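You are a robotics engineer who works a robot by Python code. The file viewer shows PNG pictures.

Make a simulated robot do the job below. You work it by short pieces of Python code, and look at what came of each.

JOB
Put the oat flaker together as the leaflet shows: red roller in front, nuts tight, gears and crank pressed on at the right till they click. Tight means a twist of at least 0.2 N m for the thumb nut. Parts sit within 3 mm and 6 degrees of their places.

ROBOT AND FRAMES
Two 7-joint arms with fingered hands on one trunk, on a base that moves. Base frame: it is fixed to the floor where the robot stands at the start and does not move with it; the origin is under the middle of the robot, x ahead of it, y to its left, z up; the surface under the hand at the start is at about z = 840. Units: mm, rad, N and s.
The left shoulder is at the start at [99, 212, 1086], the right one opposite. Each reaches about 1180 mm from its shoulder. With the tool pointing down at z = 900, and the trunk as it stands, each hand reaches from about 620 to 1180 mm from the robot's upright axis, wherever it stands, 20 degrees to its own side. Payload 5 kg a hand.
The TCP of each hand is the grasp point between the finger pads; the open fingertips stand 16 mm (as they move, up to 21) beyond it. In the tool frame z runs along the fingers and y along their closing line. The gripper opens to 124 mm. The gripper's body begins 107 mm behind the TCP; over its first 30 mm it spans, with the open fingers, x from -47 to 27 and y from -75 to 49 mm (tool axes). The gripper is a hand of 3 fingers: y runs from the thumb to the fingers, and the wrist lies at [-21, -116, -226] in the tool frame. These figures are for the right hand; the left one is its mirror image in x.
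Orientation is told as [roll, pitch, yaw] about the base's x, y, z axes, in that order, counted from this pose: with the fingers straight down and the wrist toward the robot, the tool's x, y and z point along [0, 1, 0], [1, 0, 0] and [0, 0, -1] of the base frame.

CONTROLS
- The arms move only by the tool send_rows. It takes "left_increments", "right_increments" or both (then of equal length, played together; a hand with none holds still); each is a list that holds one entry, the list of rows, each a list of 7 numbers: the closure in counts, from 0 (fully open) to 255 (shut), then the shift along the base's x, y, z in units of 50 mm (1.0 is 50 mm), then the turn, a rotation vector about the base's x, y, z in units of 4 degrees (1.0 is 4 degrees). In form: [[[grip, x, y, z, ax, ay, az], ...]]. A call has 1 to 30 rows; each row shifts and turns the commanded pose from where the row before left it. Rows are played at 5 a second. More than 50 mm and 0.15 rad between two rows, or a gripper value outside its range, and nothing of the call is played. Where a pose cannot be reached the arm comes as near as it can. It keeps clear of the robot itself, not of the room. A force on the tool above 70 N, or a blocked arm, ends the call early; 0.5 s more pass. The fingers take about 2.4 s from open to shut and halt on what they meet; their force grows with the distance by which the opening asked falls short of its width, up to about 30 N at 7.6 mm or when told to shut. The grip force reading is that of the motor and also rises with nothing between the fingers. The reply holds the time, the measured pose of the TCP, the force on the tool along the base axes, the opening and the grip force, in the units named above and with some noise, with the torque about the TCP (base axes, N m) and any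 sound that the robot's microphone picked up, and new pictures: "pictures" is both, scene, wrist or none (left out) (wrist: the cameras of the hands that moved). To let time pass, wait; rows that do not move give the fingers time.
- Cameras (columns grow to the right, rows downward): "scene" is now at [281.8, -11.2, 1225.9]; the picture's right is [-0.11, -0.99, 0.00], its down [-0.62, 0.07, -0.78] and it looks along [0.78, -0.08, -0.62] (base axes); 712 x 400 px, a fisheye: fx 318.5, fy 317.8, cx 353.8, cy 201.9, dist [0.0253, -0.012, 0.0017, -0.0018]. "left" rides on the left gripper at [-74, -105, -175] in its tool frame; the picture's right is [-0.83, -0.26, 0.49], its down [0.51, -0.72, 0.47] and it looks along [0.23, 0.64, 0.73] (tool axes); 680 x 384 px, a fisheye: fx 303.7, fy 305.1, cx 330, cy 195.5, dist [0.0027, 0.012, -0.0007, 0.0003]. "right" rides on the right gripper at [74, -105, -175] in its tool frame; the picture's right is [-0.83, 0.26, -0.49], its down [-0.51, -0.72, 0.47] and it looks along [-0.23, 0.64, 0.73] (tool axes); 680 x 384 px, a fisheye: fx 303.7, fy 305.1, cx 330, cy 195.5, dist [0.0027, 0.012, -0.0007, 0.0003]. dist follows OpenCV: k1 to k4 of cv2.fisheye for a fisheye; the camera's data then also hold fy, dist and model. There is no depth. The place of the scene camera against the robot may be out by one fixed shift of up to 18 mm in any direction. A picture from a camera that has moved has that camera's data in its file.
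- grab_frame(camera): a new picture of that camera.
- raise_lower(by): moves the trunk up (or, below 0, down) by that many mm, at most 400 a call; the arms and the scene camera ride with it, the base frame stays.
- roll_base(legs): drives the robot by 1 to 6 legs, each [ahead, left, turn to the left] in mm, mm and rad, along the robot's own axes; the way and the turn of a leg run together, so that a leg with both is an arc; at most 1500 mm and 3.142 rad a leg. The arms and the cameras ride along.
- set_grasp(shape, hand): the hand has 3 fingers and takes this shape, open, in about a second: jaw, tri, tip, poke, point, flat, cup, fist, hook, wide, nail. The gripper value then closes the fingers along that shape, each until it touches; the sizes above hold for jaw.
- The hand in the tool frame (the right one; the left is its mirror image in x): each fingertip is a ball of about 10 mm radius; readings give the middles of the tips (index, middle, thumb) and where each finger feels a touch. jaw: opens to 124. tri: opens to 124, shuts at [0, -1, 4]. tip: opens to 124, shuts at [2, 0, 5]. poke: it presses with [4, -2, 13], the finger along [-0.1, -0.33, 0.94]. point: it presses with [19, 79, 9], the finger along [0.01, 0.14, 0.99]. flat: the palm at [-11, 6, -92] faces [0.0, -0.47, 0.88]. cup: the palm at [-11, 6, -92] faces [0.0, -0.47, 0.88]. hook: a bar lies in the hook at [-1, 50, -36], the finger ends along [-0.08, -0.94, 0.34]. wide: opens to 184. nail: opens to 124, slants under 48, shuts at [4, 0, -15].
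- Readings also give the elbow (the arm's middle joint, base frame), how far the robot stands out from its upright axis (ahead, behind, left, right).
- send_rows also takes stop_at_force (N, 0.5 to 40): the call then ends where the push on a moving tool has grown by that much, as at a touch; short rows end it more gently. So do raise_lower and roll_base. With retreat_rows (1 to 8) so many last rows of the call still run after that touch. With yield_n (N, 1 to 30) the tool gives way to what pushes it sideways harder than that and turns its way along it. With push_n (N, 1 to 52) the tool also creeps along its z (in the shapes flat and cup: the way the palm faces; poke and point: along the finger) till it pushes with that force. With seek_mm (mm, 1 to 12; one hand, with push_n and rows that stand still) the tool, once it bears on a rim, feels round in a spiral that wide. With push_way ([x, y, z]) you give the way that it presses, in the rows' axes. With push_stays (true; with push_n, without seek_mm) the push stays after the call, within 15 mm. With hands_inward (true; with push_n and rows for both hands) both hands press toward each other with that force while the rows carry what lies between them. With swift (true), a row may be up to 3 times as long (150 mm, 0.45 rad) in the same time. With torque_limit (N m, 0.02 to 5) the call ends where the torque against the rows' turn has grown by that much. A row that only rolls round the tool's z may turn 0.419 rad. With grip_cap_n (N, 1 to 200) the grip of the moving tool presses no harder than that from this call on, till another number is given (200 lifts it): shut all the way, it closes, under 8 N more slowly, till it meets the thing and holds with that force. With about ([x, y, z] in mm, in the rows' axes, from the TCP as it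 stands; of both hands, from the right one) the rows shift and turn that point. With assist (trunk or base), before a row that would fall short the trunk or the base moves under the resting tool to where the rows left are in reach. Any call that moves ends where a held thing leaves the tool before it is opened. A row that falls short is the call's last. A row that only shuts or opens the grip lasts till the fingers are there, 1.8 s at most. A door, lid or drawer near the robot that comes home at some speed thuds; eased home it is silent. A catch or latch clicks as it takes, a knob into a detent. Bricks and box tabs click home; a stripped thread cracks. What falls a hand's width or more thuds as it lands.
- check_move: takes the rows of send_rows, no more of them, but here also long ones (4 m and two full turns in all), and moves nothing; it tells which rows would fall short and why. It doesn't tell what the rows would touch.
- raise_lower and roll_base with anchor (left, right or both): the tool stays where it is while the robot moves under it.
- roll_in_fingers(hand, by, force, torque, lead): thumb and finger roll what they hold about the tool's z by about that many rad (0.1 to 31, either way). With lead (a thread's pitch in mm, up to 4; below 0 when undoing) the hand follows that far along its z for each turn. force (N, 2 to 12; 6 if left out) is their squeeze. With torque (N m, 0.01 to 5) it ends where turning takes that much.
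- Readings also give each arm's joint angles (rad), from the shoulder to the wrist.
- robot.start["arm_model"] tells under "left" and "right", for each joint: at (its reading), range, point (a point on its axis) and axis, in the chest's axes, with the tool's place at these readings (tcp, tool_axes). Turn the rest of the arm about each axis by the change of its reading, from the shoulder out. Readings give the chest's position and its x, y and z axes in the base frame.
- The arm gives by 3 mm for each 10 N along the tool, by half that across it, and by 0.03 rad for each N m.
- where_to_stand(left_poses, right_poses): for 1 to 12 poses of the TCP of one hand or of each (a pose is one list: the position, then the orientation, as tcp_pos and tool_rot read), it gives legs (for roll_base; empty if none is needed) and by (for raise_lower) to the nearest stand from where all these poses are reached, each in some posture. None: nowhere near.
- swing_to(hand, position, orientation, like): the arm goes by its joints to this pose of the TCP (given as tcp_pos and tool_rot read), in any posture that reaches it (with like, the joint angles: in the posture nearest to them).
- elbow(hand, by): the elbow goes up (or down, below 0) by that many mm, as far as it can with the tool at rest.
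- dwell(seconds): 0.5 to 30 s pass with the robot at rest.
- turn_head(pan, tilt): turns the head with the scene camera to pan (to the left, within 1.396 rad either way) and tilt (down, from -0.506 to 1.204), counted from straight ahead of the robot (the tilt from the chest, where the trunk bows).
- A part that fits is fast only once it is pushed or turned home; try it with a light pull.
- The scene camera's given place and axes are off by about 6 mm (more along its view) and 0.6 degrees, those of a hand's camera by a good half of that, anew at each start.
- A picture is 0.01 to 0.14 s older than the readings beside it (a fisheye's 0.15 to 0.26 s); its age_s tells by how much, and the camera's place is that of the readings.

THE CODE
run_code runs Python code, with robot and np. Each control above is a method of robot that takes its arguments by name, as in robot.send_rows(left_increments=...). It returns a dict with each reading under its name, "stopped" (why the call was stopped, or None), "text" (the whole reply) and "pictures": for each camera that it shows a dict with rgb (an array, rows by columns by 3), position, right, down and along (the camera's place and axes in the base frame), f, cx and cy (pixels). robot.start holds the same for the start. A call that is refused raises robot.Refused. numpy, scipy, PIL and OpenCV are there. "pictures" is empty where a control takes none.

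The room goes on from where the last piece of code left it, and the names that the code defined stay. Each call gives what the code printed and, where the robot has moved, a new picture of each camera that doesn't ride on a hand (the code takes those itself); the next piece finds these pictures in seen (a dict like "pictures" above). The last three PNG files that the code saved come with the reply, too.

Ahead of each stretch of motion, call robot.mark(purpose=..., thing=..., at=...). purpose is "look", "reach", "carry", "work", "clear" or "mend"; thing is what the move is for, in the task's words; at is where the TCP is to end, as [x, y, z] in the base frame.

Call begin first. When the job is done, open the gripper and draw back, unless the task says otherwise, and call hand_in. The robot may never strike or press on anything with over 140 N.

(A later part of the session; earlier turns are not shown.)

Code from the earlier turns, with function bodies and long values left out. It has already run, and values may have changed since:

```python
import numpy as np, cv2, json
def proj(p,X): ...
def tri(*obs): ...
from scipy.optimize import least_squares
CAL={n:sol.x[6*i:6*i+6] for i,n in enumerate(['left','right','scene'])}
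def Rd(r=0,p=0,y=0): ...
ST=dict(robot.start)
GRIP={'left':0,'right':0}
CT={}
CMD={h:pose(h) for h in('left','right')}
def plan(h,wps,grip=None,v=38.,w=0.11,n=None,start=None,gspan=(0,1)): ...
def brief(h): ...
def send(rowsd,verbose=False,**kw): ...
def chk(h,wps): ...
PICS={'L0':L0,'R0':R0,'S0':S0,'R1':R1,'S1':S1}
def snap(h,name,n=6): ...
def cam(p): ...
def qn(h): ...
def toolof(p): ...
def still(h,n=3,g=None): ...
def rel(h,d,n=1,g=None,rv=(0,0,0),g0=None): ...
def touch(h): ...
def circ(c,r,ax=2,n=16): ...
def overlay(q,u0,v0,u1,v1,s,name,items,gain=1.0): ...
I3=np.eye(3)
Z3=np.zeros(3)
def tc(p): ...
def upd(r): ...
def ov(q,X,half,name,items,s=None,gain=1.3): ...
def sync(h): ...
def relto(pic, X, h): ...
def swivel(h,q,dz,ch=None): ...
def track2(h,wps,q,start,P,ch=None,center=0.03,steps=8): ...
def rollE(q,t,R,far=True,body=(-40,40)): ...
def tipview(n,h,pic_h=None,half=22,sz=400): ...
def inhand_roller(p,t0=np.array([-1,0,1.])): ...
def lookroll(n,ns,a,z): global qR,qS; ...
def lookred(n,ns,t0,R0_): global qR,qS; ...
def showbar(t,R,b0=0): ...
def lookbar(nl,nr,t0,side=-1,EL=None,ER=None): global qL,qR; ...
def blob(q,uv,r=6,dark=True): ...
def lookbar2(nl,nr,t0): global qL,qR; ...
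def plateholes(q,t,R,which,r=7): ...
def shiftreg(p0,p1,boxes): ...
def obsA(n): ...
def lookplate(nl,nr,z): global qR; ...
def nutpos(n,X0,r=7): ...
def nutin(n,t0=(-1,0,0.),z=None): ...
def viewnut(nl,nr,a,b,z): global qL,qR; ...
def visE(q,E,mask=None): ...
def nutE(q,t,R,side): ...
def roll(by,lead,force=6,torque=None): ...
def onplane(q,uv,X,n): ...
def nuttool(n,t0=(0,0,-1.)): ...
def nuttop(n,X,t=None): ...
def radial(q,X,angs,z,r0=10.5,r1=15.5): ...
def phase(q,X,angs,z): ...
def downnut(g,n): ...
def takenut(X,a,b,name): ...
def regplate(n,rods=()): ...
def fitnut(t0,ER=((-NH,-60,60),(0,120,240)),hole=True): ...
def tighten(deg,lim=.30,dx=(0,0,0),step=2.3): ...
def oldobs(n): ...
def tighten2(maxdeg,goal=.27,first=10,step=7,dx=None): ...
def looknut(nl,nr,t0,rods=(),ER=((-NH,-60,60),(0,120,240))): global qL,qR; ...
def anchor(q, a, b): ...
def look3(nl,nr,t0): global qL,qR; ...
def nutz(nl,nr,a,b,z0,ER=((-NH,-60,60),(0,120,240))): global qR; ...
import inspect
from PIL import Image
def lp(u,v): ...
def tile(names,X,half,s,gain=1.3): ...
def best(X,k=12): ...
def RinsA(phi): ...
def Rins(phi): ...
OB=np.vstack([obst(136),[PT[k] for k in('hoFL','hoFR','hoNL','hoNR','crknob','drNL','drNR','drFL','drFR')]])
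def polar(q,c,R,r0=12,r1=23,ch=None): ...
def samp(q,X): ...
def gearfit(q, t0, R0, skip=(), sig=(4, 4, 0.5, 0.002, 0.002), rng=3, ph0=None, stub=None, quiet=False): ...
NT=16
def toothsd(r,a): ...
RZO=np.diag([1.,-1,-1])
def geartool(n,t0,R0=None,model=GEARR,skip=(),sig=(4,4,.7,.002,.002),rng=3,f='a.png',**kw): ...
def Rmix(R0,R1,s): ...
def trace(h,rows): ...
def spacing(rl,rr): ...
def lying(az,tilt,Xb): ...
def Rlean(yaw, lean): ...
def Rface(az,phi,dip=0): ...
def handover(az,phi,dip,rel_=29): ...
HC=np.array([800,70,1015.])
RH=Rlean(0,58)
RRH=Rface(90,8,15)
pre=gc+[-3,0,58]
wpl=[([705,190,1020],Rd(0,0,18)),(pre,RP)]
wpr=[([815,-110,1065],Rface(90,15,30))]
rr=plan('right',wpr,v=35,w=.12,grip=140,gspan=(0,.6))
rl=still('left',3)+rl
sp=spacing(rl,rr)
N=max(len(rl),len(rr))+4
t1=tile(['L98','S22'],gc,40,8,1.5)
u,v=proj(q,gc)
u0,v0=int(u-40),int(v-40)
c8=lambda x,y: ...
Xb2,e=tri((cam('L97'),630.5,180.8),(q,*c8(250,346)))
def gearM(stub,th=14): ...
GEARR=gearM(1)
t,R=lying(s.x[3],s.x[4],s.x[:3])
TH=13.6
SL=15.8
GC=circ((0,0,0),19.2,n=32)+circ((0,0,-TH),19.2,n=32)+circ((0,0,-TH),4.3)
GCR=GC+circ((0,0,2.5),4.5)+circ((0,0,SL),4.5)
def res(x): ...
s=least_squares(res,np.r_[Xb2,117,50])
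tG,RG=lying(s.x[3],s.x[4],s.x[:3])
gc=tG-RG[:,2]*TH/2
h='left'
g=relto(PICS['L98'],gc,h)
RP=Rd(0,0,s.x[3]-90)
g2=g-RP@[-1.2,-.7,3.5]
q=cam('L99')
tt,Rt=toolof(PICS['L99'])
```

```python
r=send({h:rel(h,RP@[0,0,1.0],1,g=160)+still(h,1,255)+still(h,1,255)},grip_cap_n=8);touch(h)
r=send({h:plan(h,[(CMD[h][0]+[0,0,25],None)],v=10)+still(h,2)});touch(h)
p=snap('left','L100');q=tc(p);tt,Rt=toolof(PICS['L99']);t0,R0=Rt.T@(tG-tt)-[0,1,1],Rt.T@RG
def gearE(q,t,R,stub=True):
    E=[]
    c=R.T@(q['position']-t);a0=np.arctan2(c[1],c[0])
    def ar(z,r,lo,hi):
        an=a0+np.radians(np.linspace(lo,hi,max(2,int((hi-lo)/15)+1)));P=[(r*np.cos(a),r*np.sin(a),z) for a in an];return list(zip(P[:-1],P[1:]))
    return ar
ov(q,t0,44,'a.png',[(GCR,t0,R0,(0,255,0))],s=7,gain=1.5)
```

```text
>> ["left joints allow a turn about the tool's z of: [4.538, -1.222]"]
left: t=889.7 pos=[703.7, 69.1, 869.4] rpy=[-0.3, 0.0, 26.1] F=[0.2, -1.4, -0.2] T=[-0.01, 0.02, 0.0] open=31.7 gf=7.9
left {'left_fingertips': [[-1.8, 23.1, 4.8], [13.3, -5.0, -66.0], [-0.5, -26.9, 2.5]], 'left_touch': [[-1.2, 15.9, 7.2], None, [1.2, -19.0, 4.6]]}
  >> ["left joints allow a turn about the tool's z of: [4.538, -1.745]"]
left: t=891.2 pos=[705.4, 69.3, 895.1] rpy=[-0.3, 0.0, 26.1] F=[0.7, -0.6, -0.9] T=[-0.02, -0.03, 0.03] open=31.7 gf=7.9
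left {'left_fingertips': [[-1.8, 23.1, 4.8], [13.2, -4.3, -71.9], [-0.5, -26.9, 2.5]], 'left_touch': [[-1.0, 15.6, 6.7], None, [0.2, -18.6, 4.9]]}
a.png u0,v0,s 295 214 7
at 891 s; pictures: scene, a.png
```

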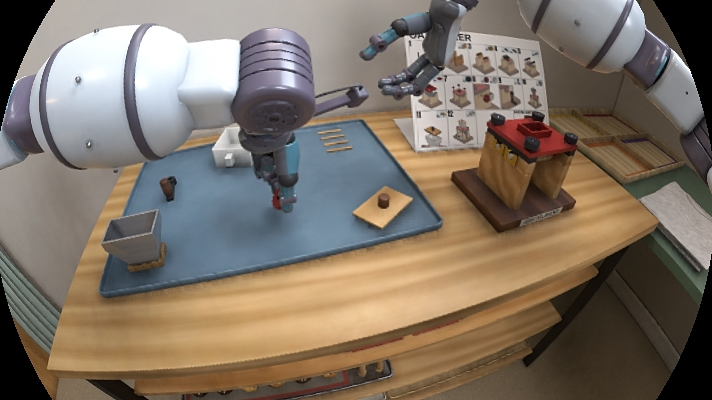

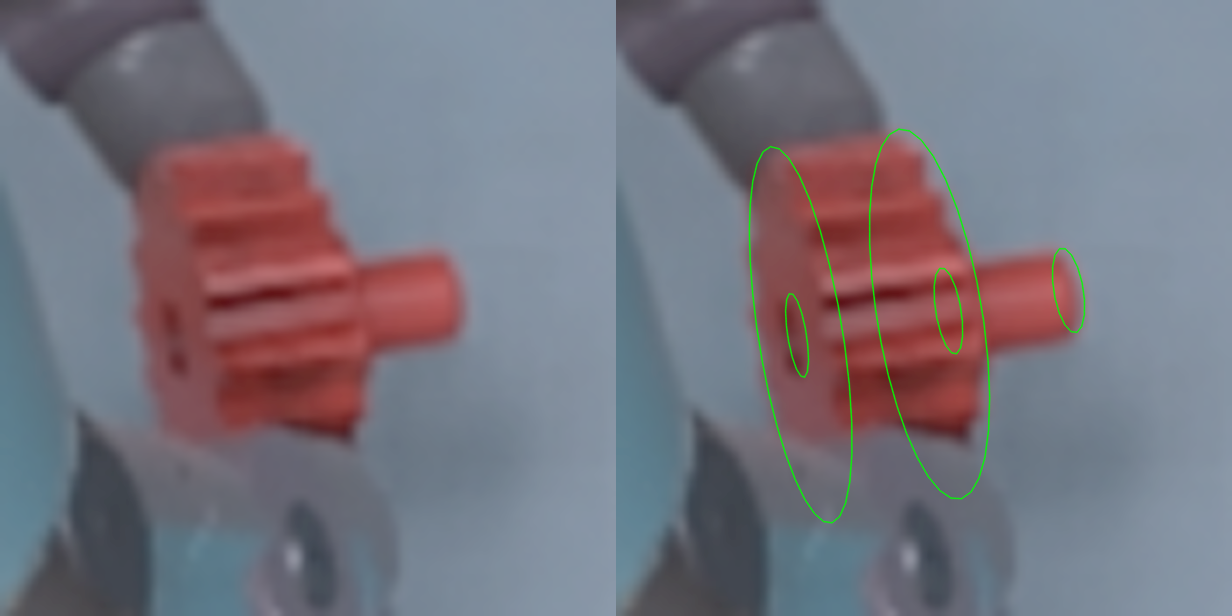

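```python
def ball(q,c,r=9.5):
    c=np.array(c,float);d=c-q['position'];d/=np.linalg.norm(d);a=np.cross(d,[0,0,1.]);a/=np.linalg.norm(a);b=np.cross(d,a)
    P=[c+r*(np.cos(x)*a+np.sin(x)*b) for x in np.linspace(0,2*np.pi,21)];return list(zip(P[:-1],P[1:]))
ft=np.array(ST['left_fingertips']);q=tc(PICS['L100'])
ov(q,t0,50,'a.png',[(GCR,t0,R0,(0,255,0)),(ball(q,ft[0])+ball(q,ft[2]),Z3,I3,(255,255,0))],s=6,gain=1.5)
snap('scene','S23');snap('right','R103');qs=cam('S23');tt,Rt=toolof(PICS['L100'])
ov(qs,tt,30,'b.png',[(GCR,tt+Rt@t0,Rt@R0,(0,255,0)),(ball(qs,tt+Rt@ft[0])+ball(qs,tt+Rt@ft[2]),Z3,I3,(255,255,0))],s=10,gain=1.3)
qr=cam('R103');print(proj(qr,tt))
ov(qr,tt,30,'c.png',[(GCR,tt+Rt@t0,Rt@R0,(0,255,0)),(ball(qr,tt+Rt@ft[0])+ball(qr,tt+Rt@ft[2]),Z3,I3,(255,255,0))],s=10,gain=1.5)
print(CT['left']['pos'],CT['right']['pos'],CAL);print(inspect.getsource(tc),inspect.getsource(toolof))
```

```text
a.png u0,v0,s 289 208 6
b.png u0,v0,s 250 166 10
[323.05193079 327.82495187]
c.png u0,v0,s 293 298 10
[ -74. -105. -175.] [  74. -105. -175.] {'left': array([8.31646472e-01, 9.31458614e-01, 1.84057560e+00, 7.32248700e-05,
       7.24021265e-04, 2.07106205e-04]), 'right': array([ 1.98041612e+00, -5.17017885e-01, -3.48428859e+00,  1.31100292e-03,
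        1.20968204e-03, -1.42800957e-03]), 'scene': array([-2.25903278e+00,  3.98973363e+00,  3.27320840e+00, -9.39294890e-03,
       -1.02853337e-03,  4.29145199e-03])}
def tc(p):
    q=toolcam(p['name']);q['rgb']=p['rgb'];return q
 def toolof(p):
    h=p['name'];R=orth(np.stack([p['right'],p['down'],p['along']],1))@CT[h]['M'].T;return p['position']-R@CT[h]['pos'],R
at 891 s; pictures: a.png, b.png, c.png
```

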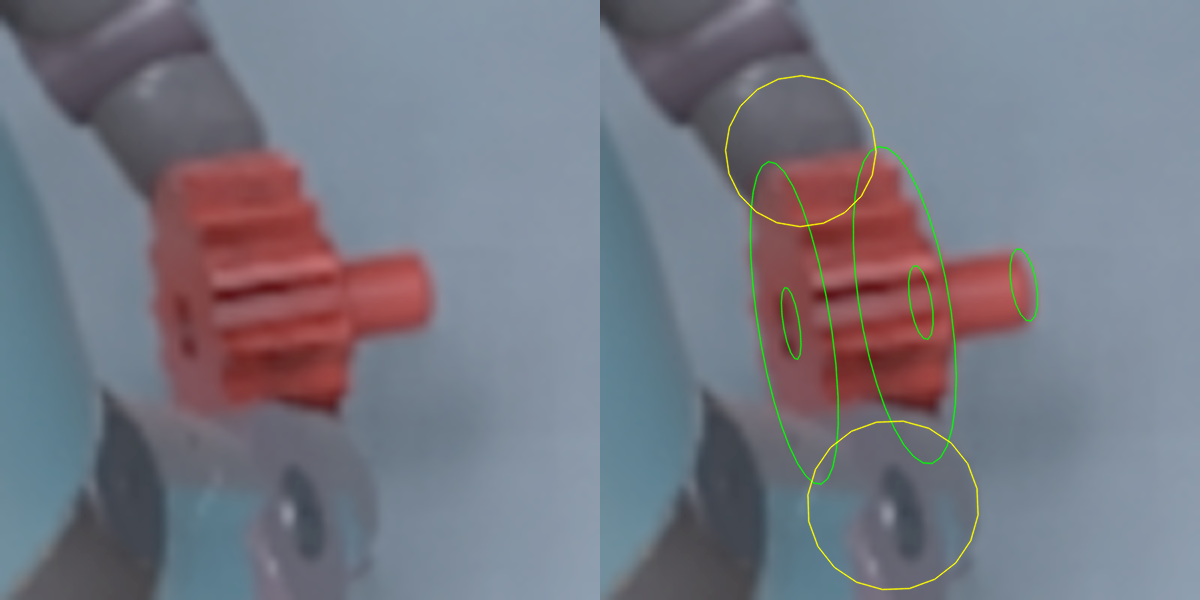

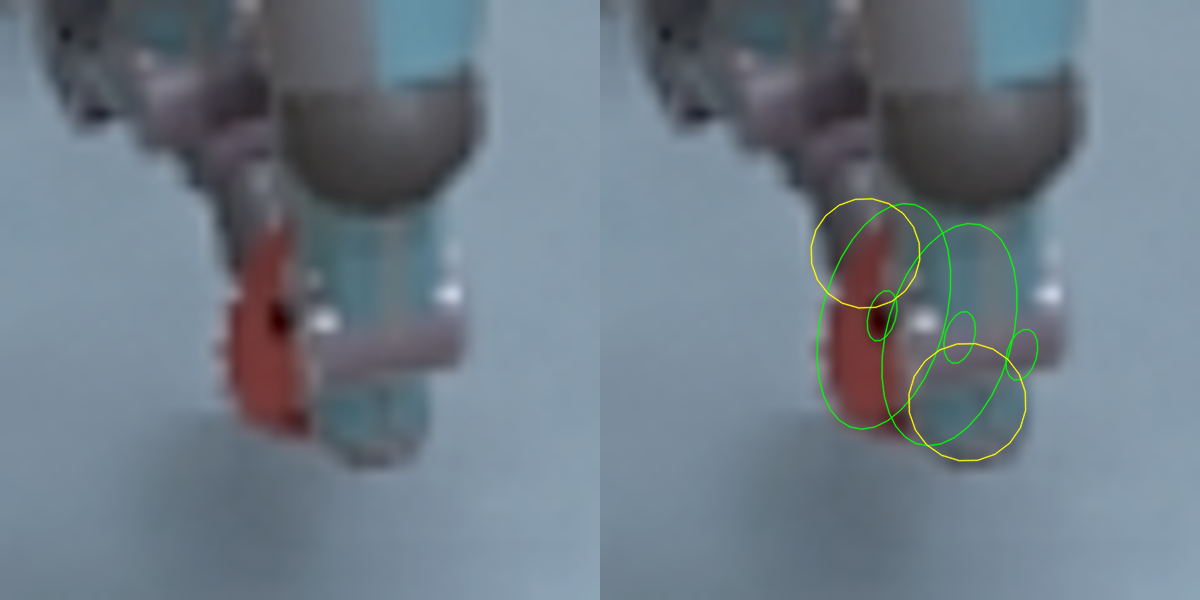

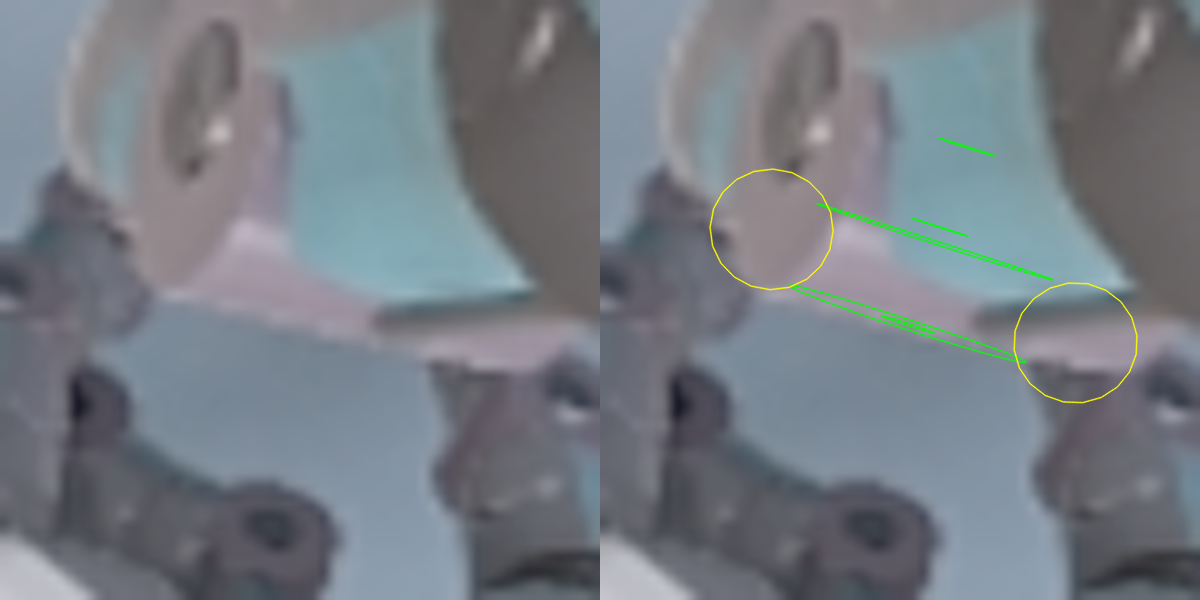

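```python
tL,RLg=t0-[0,.3,0],R0   # gear's outer face in the left tool
robot.mark(purpose='mend',thing='red gear: pass it from the left hand to the right',at=HC.tolist())
RH=Rlean(0,53.5);pl=HC-RH@tL
nH=RH@RLg[:,2];print(nH,RRH[:,2])
CMD['left']=sync('left');CMD['right']=sync('right')
wpl=[(CMD['left'][0]+[12,0,45],Rmix(CMD['left'][1],RH,.12)),(pl,RH)]
wpr=[(HC-RRH[:,2]*48,RRH)]
rl=plan('left',wpl,v=16,w=.07);rr=plan('right',wpr,n=12)
rr=still('right',len(rl)-len(rr))+rr
print(len(rl),spacing(rl,rr))
r=send({'left':rl+still('left',3),'right':rr+still('right',3)});touch('left')
snap('left','L101');snap('right','R104');snap('scene','S24')
Image.fromarray(np.vstack([PICS['L101']['rgb'],PICS['R104']['rgb']])).resize((1360,1536),Image.LANCZOS).save('a.png')
```

```text
[-0.00267289 -0.9672599   0.25377378] [ 0.          0.96592583 -0.25881905]
18 [169, 169, 171, 175, 184, 195, 204, 210, 202, 190, 179, 168, 157, 147, 137, 123, 115, 111]
  >> ["left joints allow a turn about the tool's z of: [3.665, -2.793]", "right joints allow a turn about the tool's z of: [1.222, -6.283]"]
left: t=895.5 pos=[801.3, 79.9, 1016.4] rpy=[-53.3, -0.3, -0.1] F=[-0.4, 0.3, -0.2] T=[0.0, 0.0, -0.03] open=32.3 gf=8.5
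right: t=895.5 pos=[799.1, 23.2, 1027.5] rpy=[27.7, 72.9, -61.1] F=[-0.6, -1.0, 0.2] T=[0.02, 0.0, 0.01] open=54.4 gf=0.1
left {'left_fingertips': [[-1.8, 23.1, 4.8], [13.7, -3.7, -71.5], [-0.9, -27.6, 3.0]], 'left_touch': [[-1.5, 15.5, 5.1], None, [1.5, -19.3, 5.1]]}
at 896 s; pictures: scene, a.png
```

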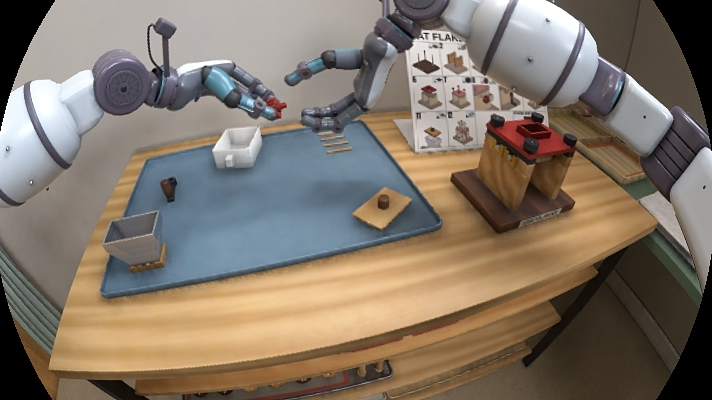

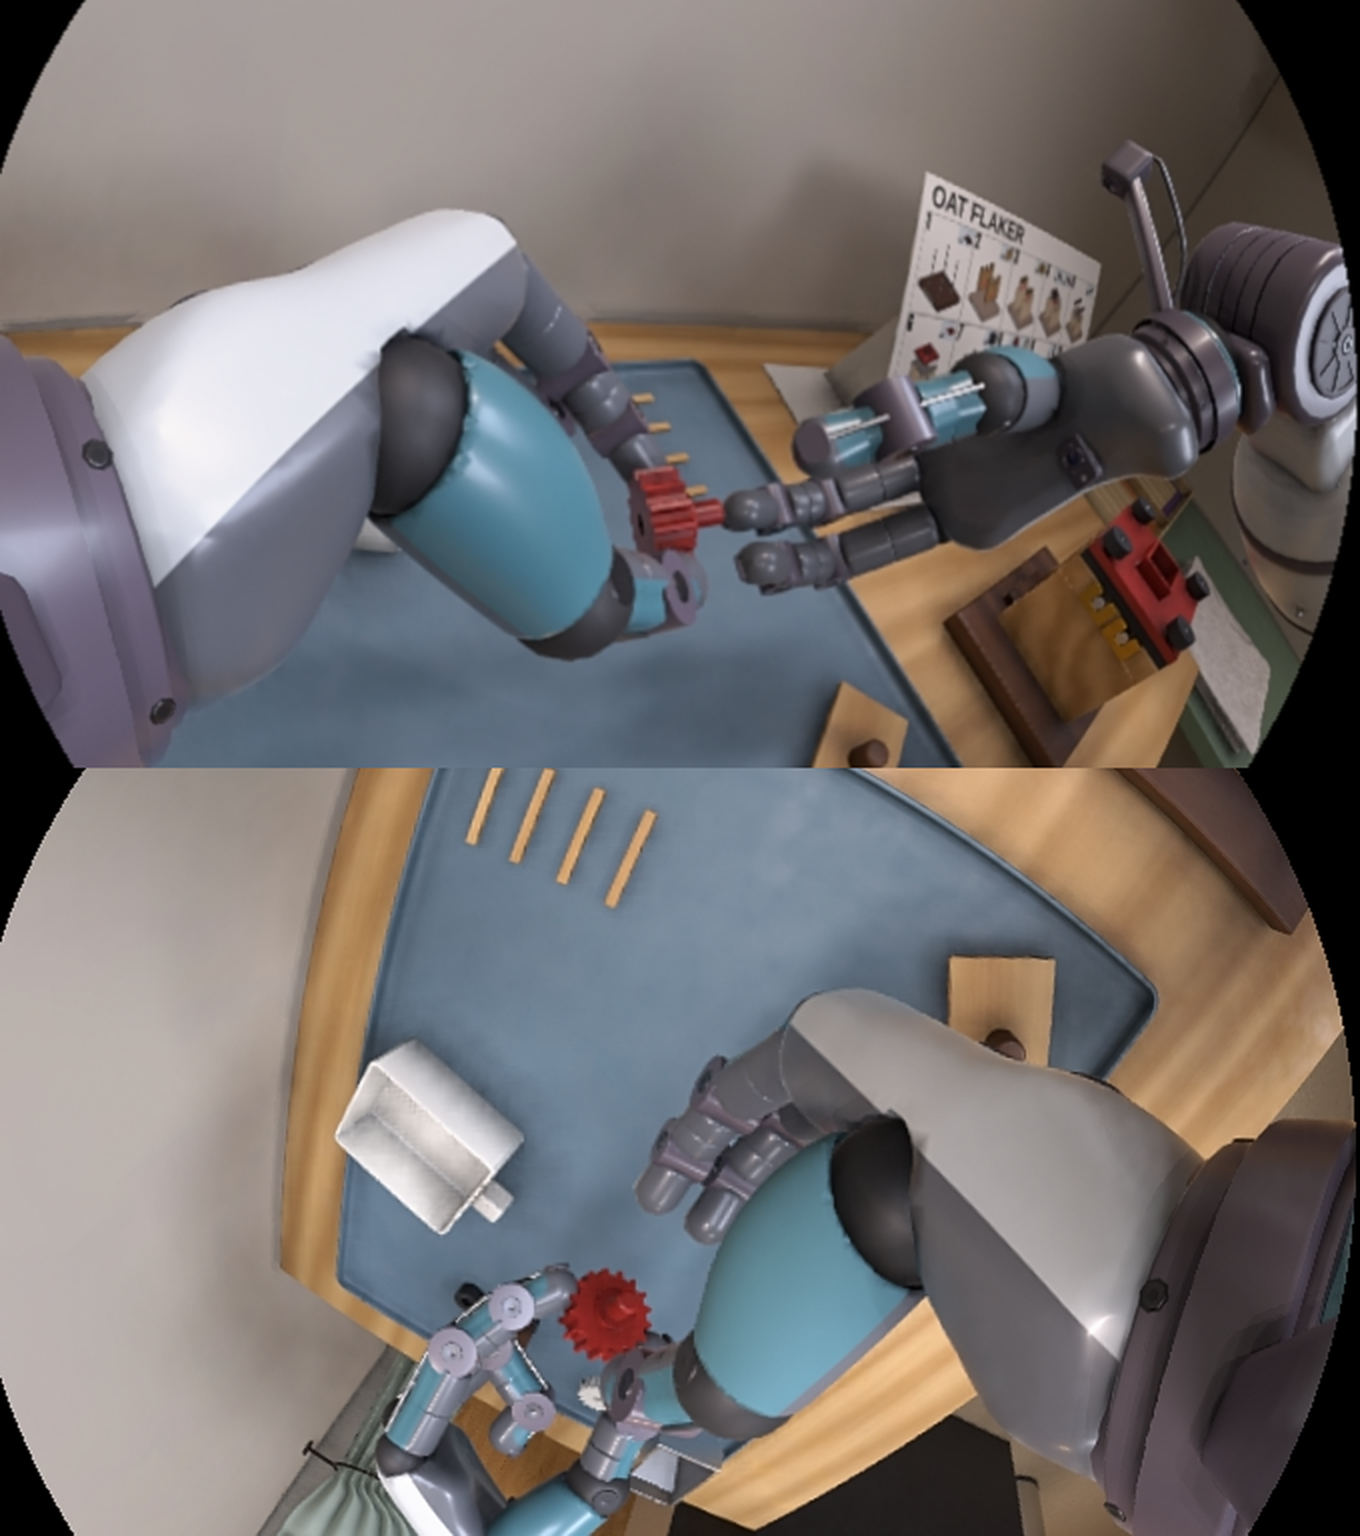

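```python
tl,Rl=toolof(PICS['L101']);tr,Rr=toolof(PICS['R104'])
tw,Rw=tl+Rl@tL,Rl@RLg
print('pred in right tool',Rr.T@(tw-tr),Rr.T@Rw[:,2])
ql=tc(PICS['L101']);ov(ql,tL,40,'a.png',[(GCR,tL,RLg,(0,255,0))],s=8,gain=1.7)
qr=tc(PICS['R104']);t,R=gearfit(qr,Rr.T@(tw-tr),RZO,skip=((20,90),),sig=(5,5,2,.002,.002),rng=5)
GEARR=gearM(1)[:-16]+circ((0,0,SL-.5),4.5)
ov(qr,t,36,'b.png',[(GEARR,t,R,(0,255,0))],s=9,gain=1.6)
```

```text
pred in right tool [ 1.59976716  0.38522498 46.43682482] [-0.00935319  0.00500702 -0.99994372]
a.png u0,v0,s 299 219 8
Traceback (most recent call last):
  File "code249", line 5, in <module>
    qr=tc(PICS['R104']);t,R=gearfit(qr,Rr.T@(tw-tr),RZO,skip=((20,90),),sig=(5,5,2,.002,.002),rng=5)
  File "code39", line 3, in tc
    q=toolcam(p['name']);q['rgb']=p['rgb'];return q
  File "code27", line 13, in toolcam
    p=vcam(h,np.zeros(3),np.eye(3));return adj(p,CAL[h])
  File "code7", line 19, in vcam
    p=dict(L0 if h=='left' else R0); p['position']=np.array(t)+R@CT[h]['pos']; p['right'],p['down'],p['along']=(R@CT[h]['M']).T; return p
ValueError: dictionary update sequence element #0 has length 3; 2 is required
at 896 s; pictures: a.png
```

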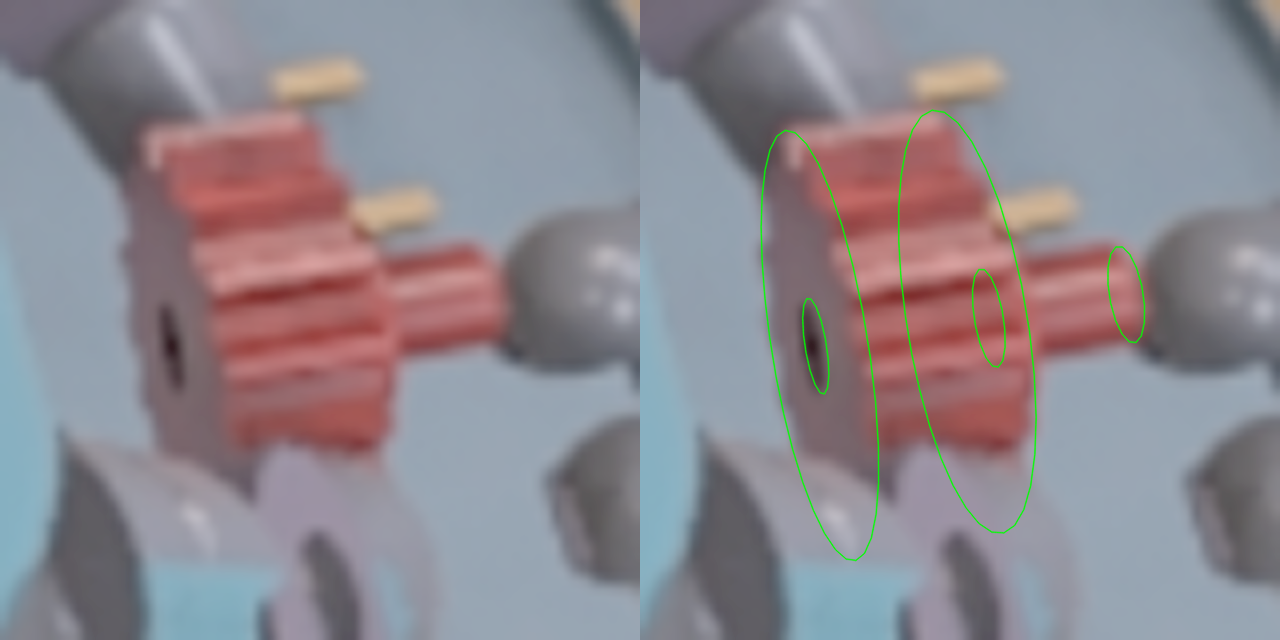

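```python
R0=PICS['R0']
qr=tc(PICS['R104']);t,R=gearfit(qr,Rr.T@(tw-tr),RZO,skip=((20,120),),sig=(5,5,2,.002,.002),rng=5)
GEARR=gearM(1)[:-16]+circ((0,0,SL-.5),4.5)
ov(qr,t,36,'b.png',[(GEARR,t,R,(0,255,0))],s=9,gain=1.6)
t2,R2=gearfit(qr,t,R,skip=((20,120),),sig=(5,5,2,.08,.08),rng=0,ph0=0)
```

```text
gear t [-0.3  3.4 46.3] tilt [ 0. -0.] phase 7.4 score 0.875
b.png u0,v0,s 269 236 9
gear t [-0.3  3.4 46.3] tilt [ 0.6 -0.1] phase -0.1 score 0.872
at 896 s; pictures: b.png
```

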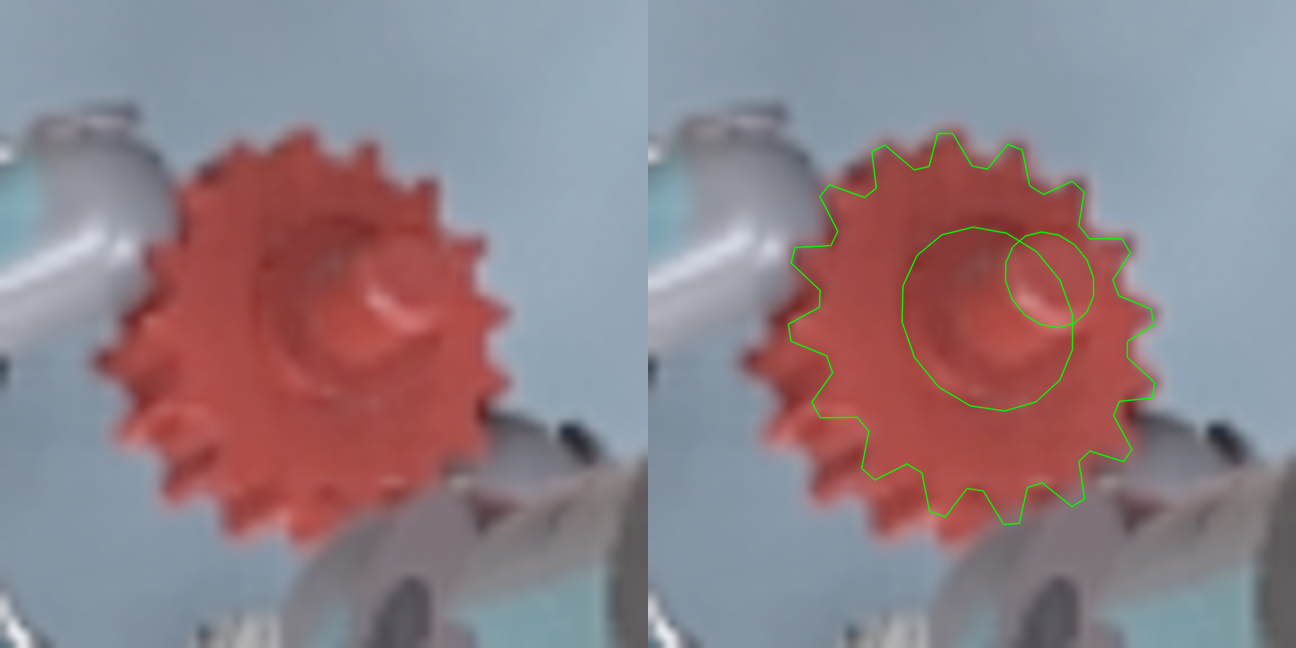

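```python
def lcam_in_rtool(nl,tL,RLg,tR):
    pass
fr=np.array(ST['right_fingertips']);print(fr)
ql=tc(PICS['L101'])
B=[Rl.T@(tr+Rr@f-tl) for f in fr]
it=[(GCR,tL,RLg,(0,255,0)),(sum([ball(ql,b,9.3) for b in B],[]),Z3,I3,(255,255,0))]
overlay(ql,300,190,460,310,8,'a.png',it,1.6)
fl=np.array(ST['left_fingertips']);B=[Rr.T@(tl+Rl@f-tr) for f in fl]
it=[(GEARR,t,R,(0,255,0)),(sum([ball(qr,b,9.3) for b in B],[])+sum([ball(qr,b,9.3) for b in fr],[]),Z3,I3,(255,255,0))]
overlay(qr,220,190,380,350,7,'b.png',it,1.6)
```

```text
[[ 12.4  38.    5.1]
 [-12.9  37.9   4.3]
 [ -0.8 -38.7   2.7]]
at 896 s; pictures: a.png, b.png
```

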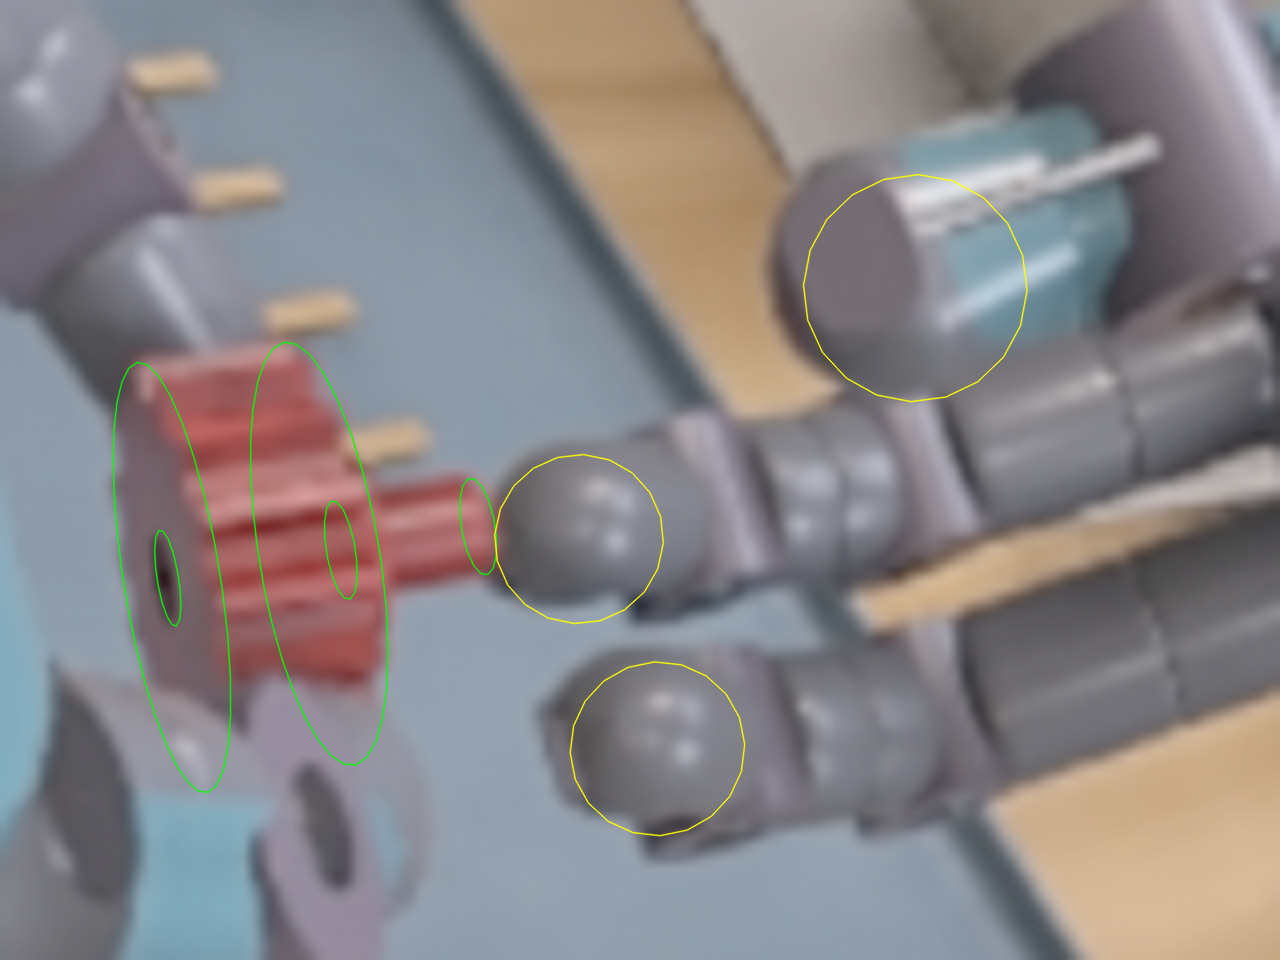

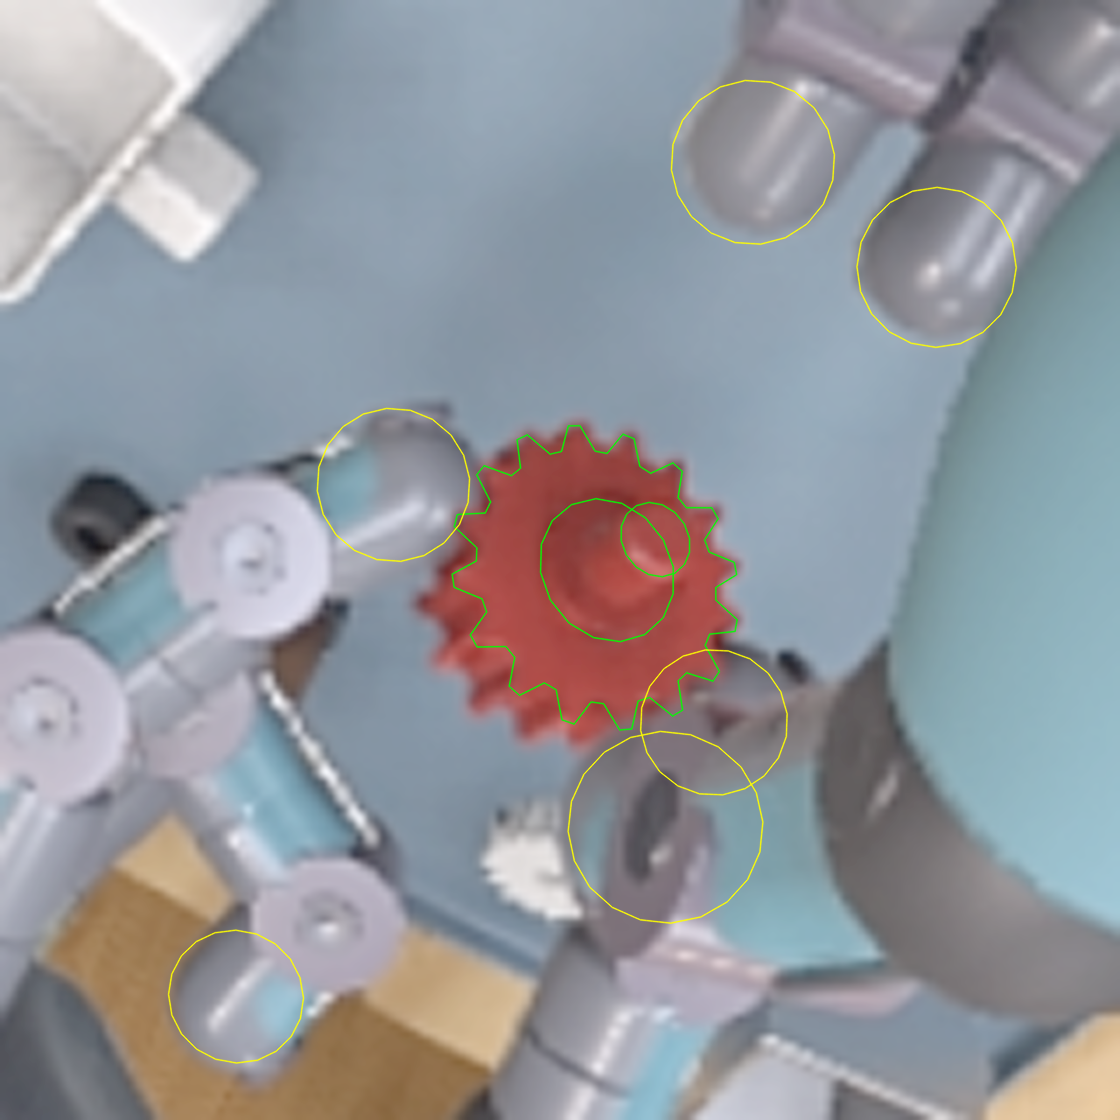

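```python
h='right';CMD[h]=sync(h);Rg=CMD[h][1]
d=Rg@[0,3.4,47.]
chk(h,[(CMD[h][0]+d,Rg)])
r=send({h:plan(h,[(CMD[h][0]+Rg@[0,3.4,25],Rg),(CMD[h][0]+d,Rg)],v=7)+still(h,3)},stop_at_force=3);touch(h);touch('left')
snap('left','L102');snap('right','R105')
def pair(nl,nr,zt):
    global tl,Rl,tr,Rr
    tl,Rl=toolof(PICS[nl]);tr,Rr=toolof(PICS[nr]);ql=tc(PICS[nl]);qr=tc(PICS[nr])
    tw=tl+Rl@tL;pr=Rr.T@(tw-tr);print('pred in right tool',pr.round(1))
    t,R=gearfit(qr,[0,-1,pr[2]+zt],RZO,skip=((20,170),),sig=(5,5,.5,.002,.002),rng=4)
    fr=np.array(ST['right_fingertips']);B=[Rl.T@(tr+Rr@f-tl) for f in fr]
    ov(ql,tL,50,'a.png',[(GCR,tL,RLg,(0,255,0)),(sum([ball(ql,b,9.3) for b in B],[]),Z3,I3,(255,255,0))],s=6,gain=1.6)
    ov(qr,t,50,'b.png',[(GEARR,t,R,(0,255,0))],s=6,gain=1.6);return t,R
t,R=pair('L102','R105',-1.3)
```

```text
every row is in reach
right fingertips at the last pose, as now bent (base frame): [[818.0, 63.0, 977.0], [794.0, 62.0, 974.0], [794.0, 80.0, 1049.0]]
  >> ["right joints allow a turn about the tool's z of: [1.222, -6.283]"]
right: t=898.4 pos=[799.8, 67.1, 1013.5] rpy=[27.7, 72.9, -61.1] F=[-0.1, -0.4, -0.8] T=[0.01, 0.0, 0.0] open=54.4 gf=0.0
right {'right_fingertips': [[12.4, 38.0, 5.1], [-12.9, 37.9, 4.3], [-0.8, -38.7, 2.7]]}
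left {'left_fingertips': [[-1.8, 23.1, 4.8], [13.7, -3.7, -71.5], [0.3, -27.7, 3.1]], 'left_touch': [[-1.6, 15.7, 7.5], None, [1.3, -19.2, 4.9]]}
pred in right tool [ 2.8 -3.4  0.2]
gear t [ 0.6  1.1 -1.2] tilt [-0.  0.] phase 7.0 score 0.882
a.png u0,v0,s 289 209 6
b.png u0,v0,s 281 206 6
at 898 s; pictures: scene, a.png, b.png
```

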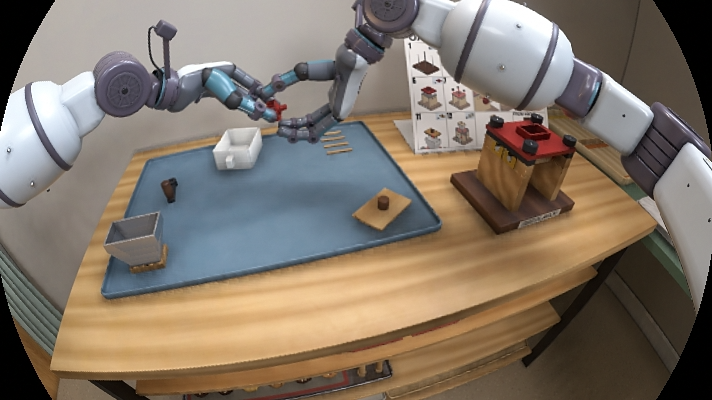

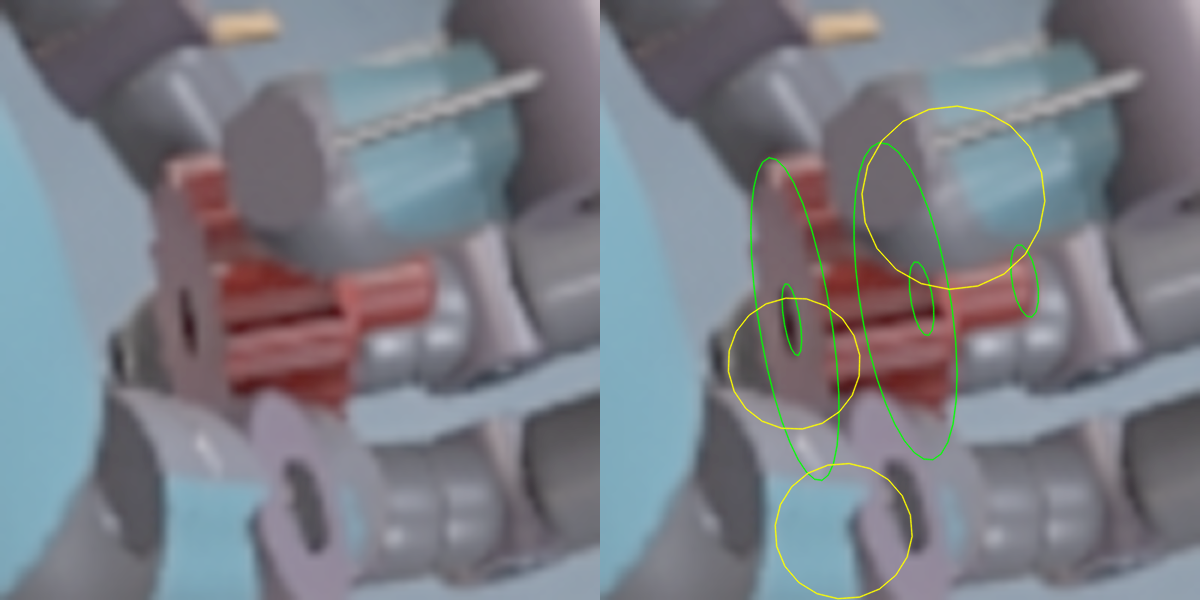

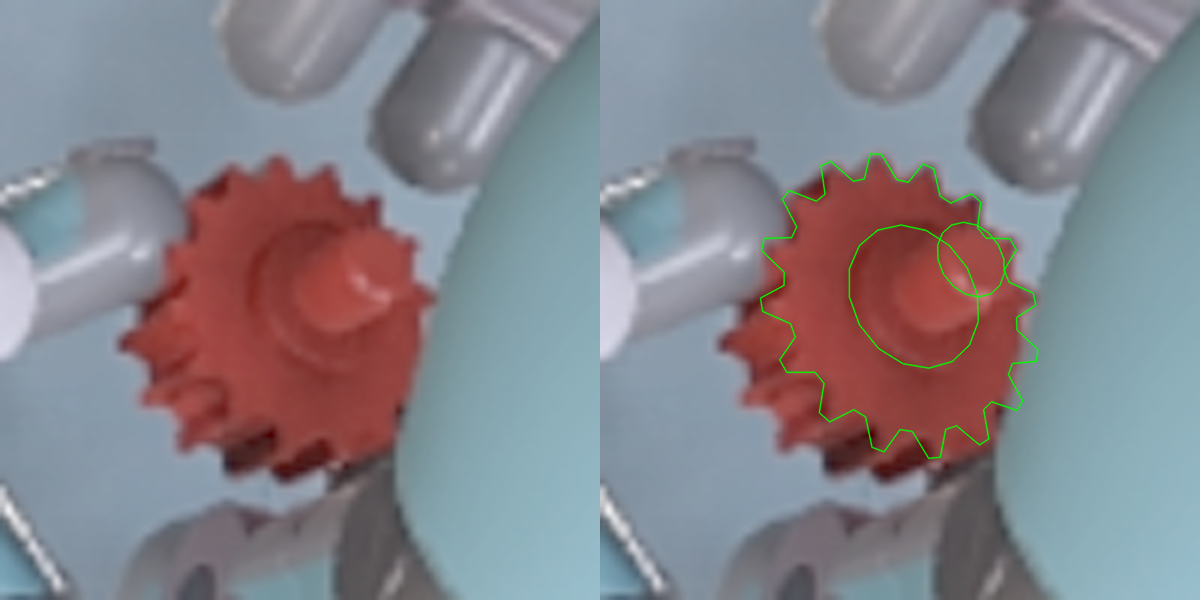

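```python
r=send({h:rel(h,Rg@[.7,1.2,.8],1,g=158)+still(h,1,255)+still(h,1,255)},grip_cap_n=9);touch(h);touch('left');brief('left')
snap('left','L103');snap('right','R106');t,R=pair('L103','R106',-2.5)
```

```text
>> ["right joints allow a turn about the tool's z of: [1.222, -6.283]"]
right: t=900.5 pos=[800.8, 68.3, 1011.7] rpy=[27.4, 72.9, -61.3] F=[0.9, 0.7, 0.7] T=[-0.01, -0.05, -0.04] open=26.8 gf=4.8
right {'right_fingertips': [[11.9, 19.3, 5.2], [-11.7, 21.2, 4.8], [0.0, -27.9, 3.2]], 'right_touch': [[9.0, 12.4, 4.7], [-7.4, 14.6, 4.9], [-1.1, -19.4, 3.7]]}
left {'left_fingertips': [[-1.5, 21.4, 4.7], [13.7, -3.7, -71.5], [0.3, -27.7, 3.1]], 'left_touch': [[-0.9, 16.0, 7.3], None, [1.0, -19.4, 4.8]]}
left: t=900.5 pos=[801.2, 79.9, 1016.6] rpy=[-53.3, -0.3, -0.1] F=[0.7, -1.0, 0.6] T=[0.03, 0.03, 0.01] open=31.0 gf=7.6
pred in right tool [-0.5 -5.6 -1.2]
gear t [ 0.7 -1.5 -3.6] tilt [-0.  0.] phase 4.0 score 0.648
a.png u0,v0,s 289 209 6
b.png u0,v0,s 282 208 6
at 900 s; pictures: scene, a.png, b.png
```

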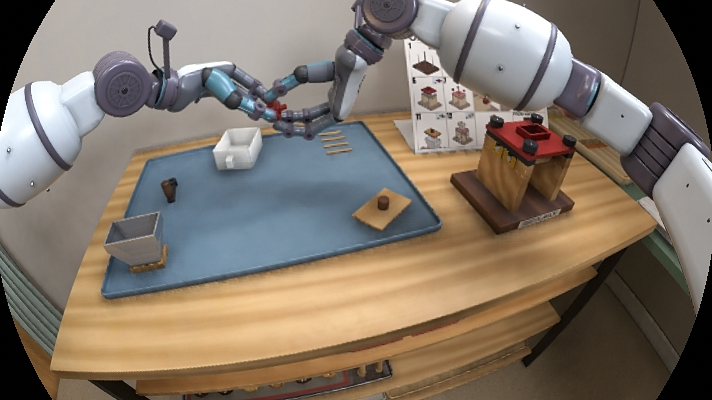

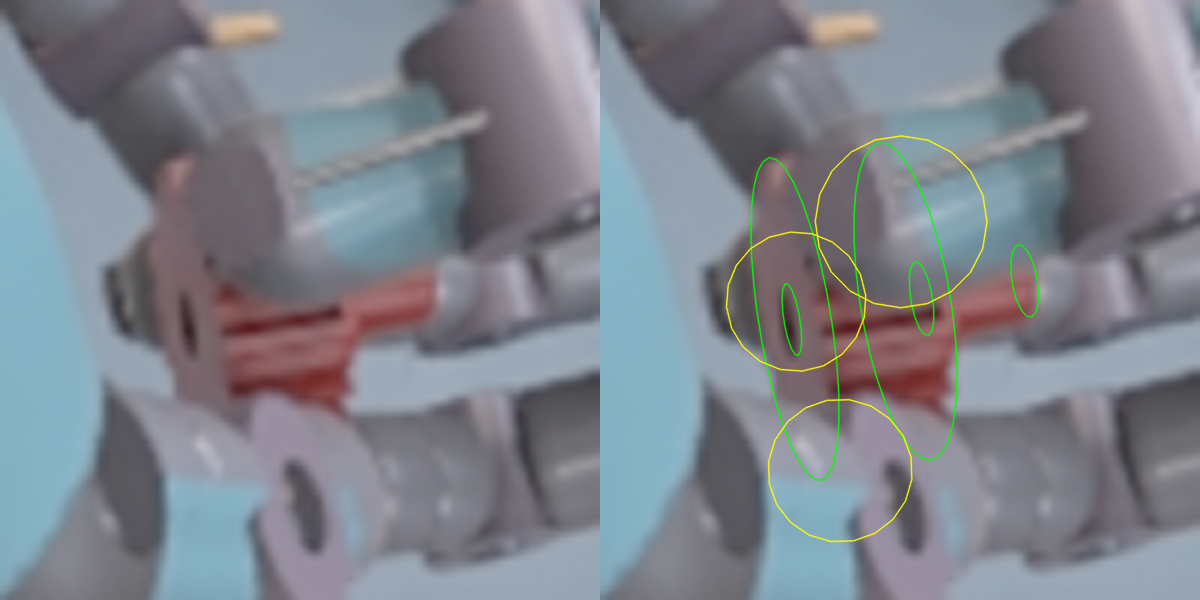

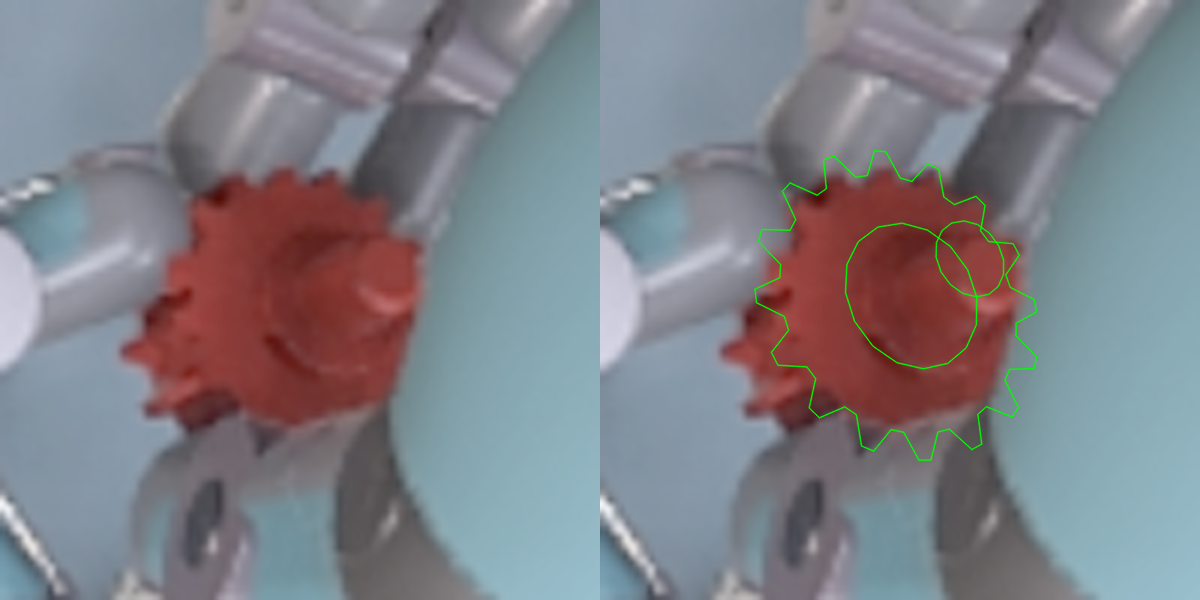

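```python
r=send({h:still(h,2,255)});touch(h)
r=send({'left':still('left',1,140)});touch(h)
CMD['left']=sync('left');Rq=CMD['left'][1]
r=send({'left':plan('left',[(CMD['left'][0]+[0,55,18],Rq)],v=12)+still('left',3)});touch(h);brief(h)
snap('left','L104');snap('right','R107')
qr=tc(PICS['R107']);t,R=gearfit(qr,[0,-3,-3.3],RZO,skip=((10,190),),sig=(5,5,.5,.002,.002),rng=3)
ov(qr,t,44,'b.png',[(GEARR,t,R,(0,255,0))],s=7,gain=1.8)
tl,Rl=toolof(PICS['L104']);tr,Rr=toolof(PICS['R107']);ql=tc(PICS['L104'])
fr=np.array(ST['right_fingertips']);B=[Rl.T@(tr+Rr@f-tl) for f in fr];tq,Rq=Rl.T@(tr+Rr@t-tl),Rl.T@Rr@R
ov(ql,tq,44,'a.png',[(GCR,tq,Rq,(0,255,0)),(sum([ball(ql,b,9.3) for b in B],[]),Z3,I3,(255,255,0))],s=7,gain=1.8)
```

```text
>> ["right joints allow a turn about the tool's z of: [1.222, -6.283]"]
right: t=901.0 pos=[801.0, 68.1, 1012.0] rpy=[27.6, 72.9, -61.2] F=[0.9, -0.3, 0.1] T=[0.02, 0.0, -0.01] open=24.3 gf=6.1
right {'right_fingertips': [[11.9, 19.3, 5.2], [-11.7, 21.2, 4.8], [-0.2, -27.1, 4.0]], 'right_touch': [[9.5, 11.6, 5.2], [-7.4, 14.1, 5.0], [-1.4, -17.1, 4.1]]}
  >> ["left joints allow a turn about the tool's z of: [3.665, -2.793]"]
left: t=902.6 pos=[801.3, 79.9, 1016.4] rpy=[-53.3, -0.3, -0.1] F=[0.3, -0.4, 0.8] T=[0.02, 0.01, -0.01] open=56.0 gf=0.1
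right {'right_fingertips': [[12.4, 17.5, 4.8], [-11.7, 21.2, 4.8], [-2.0, -26.7, 4.4]], 'right_touch': [[8.0, 12.6, 5.0], [-7.5, 14.9, 4.7], [-0.3, -18.2, 3.8]]}
  >> ["left joints allow a turn about the tool's z of: [3.491, -2.793]"]
left: t=904.7 pos=[801.5, 134.5, 1034.1] rpy=[-53.3, -0.3, -0.1] F=[0.5, 0.3, 0.1] T=[-0.01, 0.02, 0.0] open=56.7 gf=0.0
right {'right_fingertips': [[10.9, 19.5, 4.9], [-11.7, 21.2, 4.8], [0.0, -27.1, 3.9]], 'right_touch': [[8.7, 11.7, 4.9], [-8.3, 14.0, 6.0], [-0.3, -18.0, 4.3]]}
right: t=904.7 pos=[800.9, 68.2, 1011.8] rpy=[27.6, 72.9, -61.1] F=[0.1, -0.2, 1.0] T=[0.02, -0.01, -0.02] open=23.4 gf=6.4
gear t [ 0.4 -0.4 -3.3] tilt [-0.  0.] phase 3.1 score 0.722
b.png u0,v0,s 288 213 7
a.png u0,v0,s 341 225 7
at 905 s; pictures: scene, b.png, a.png
```

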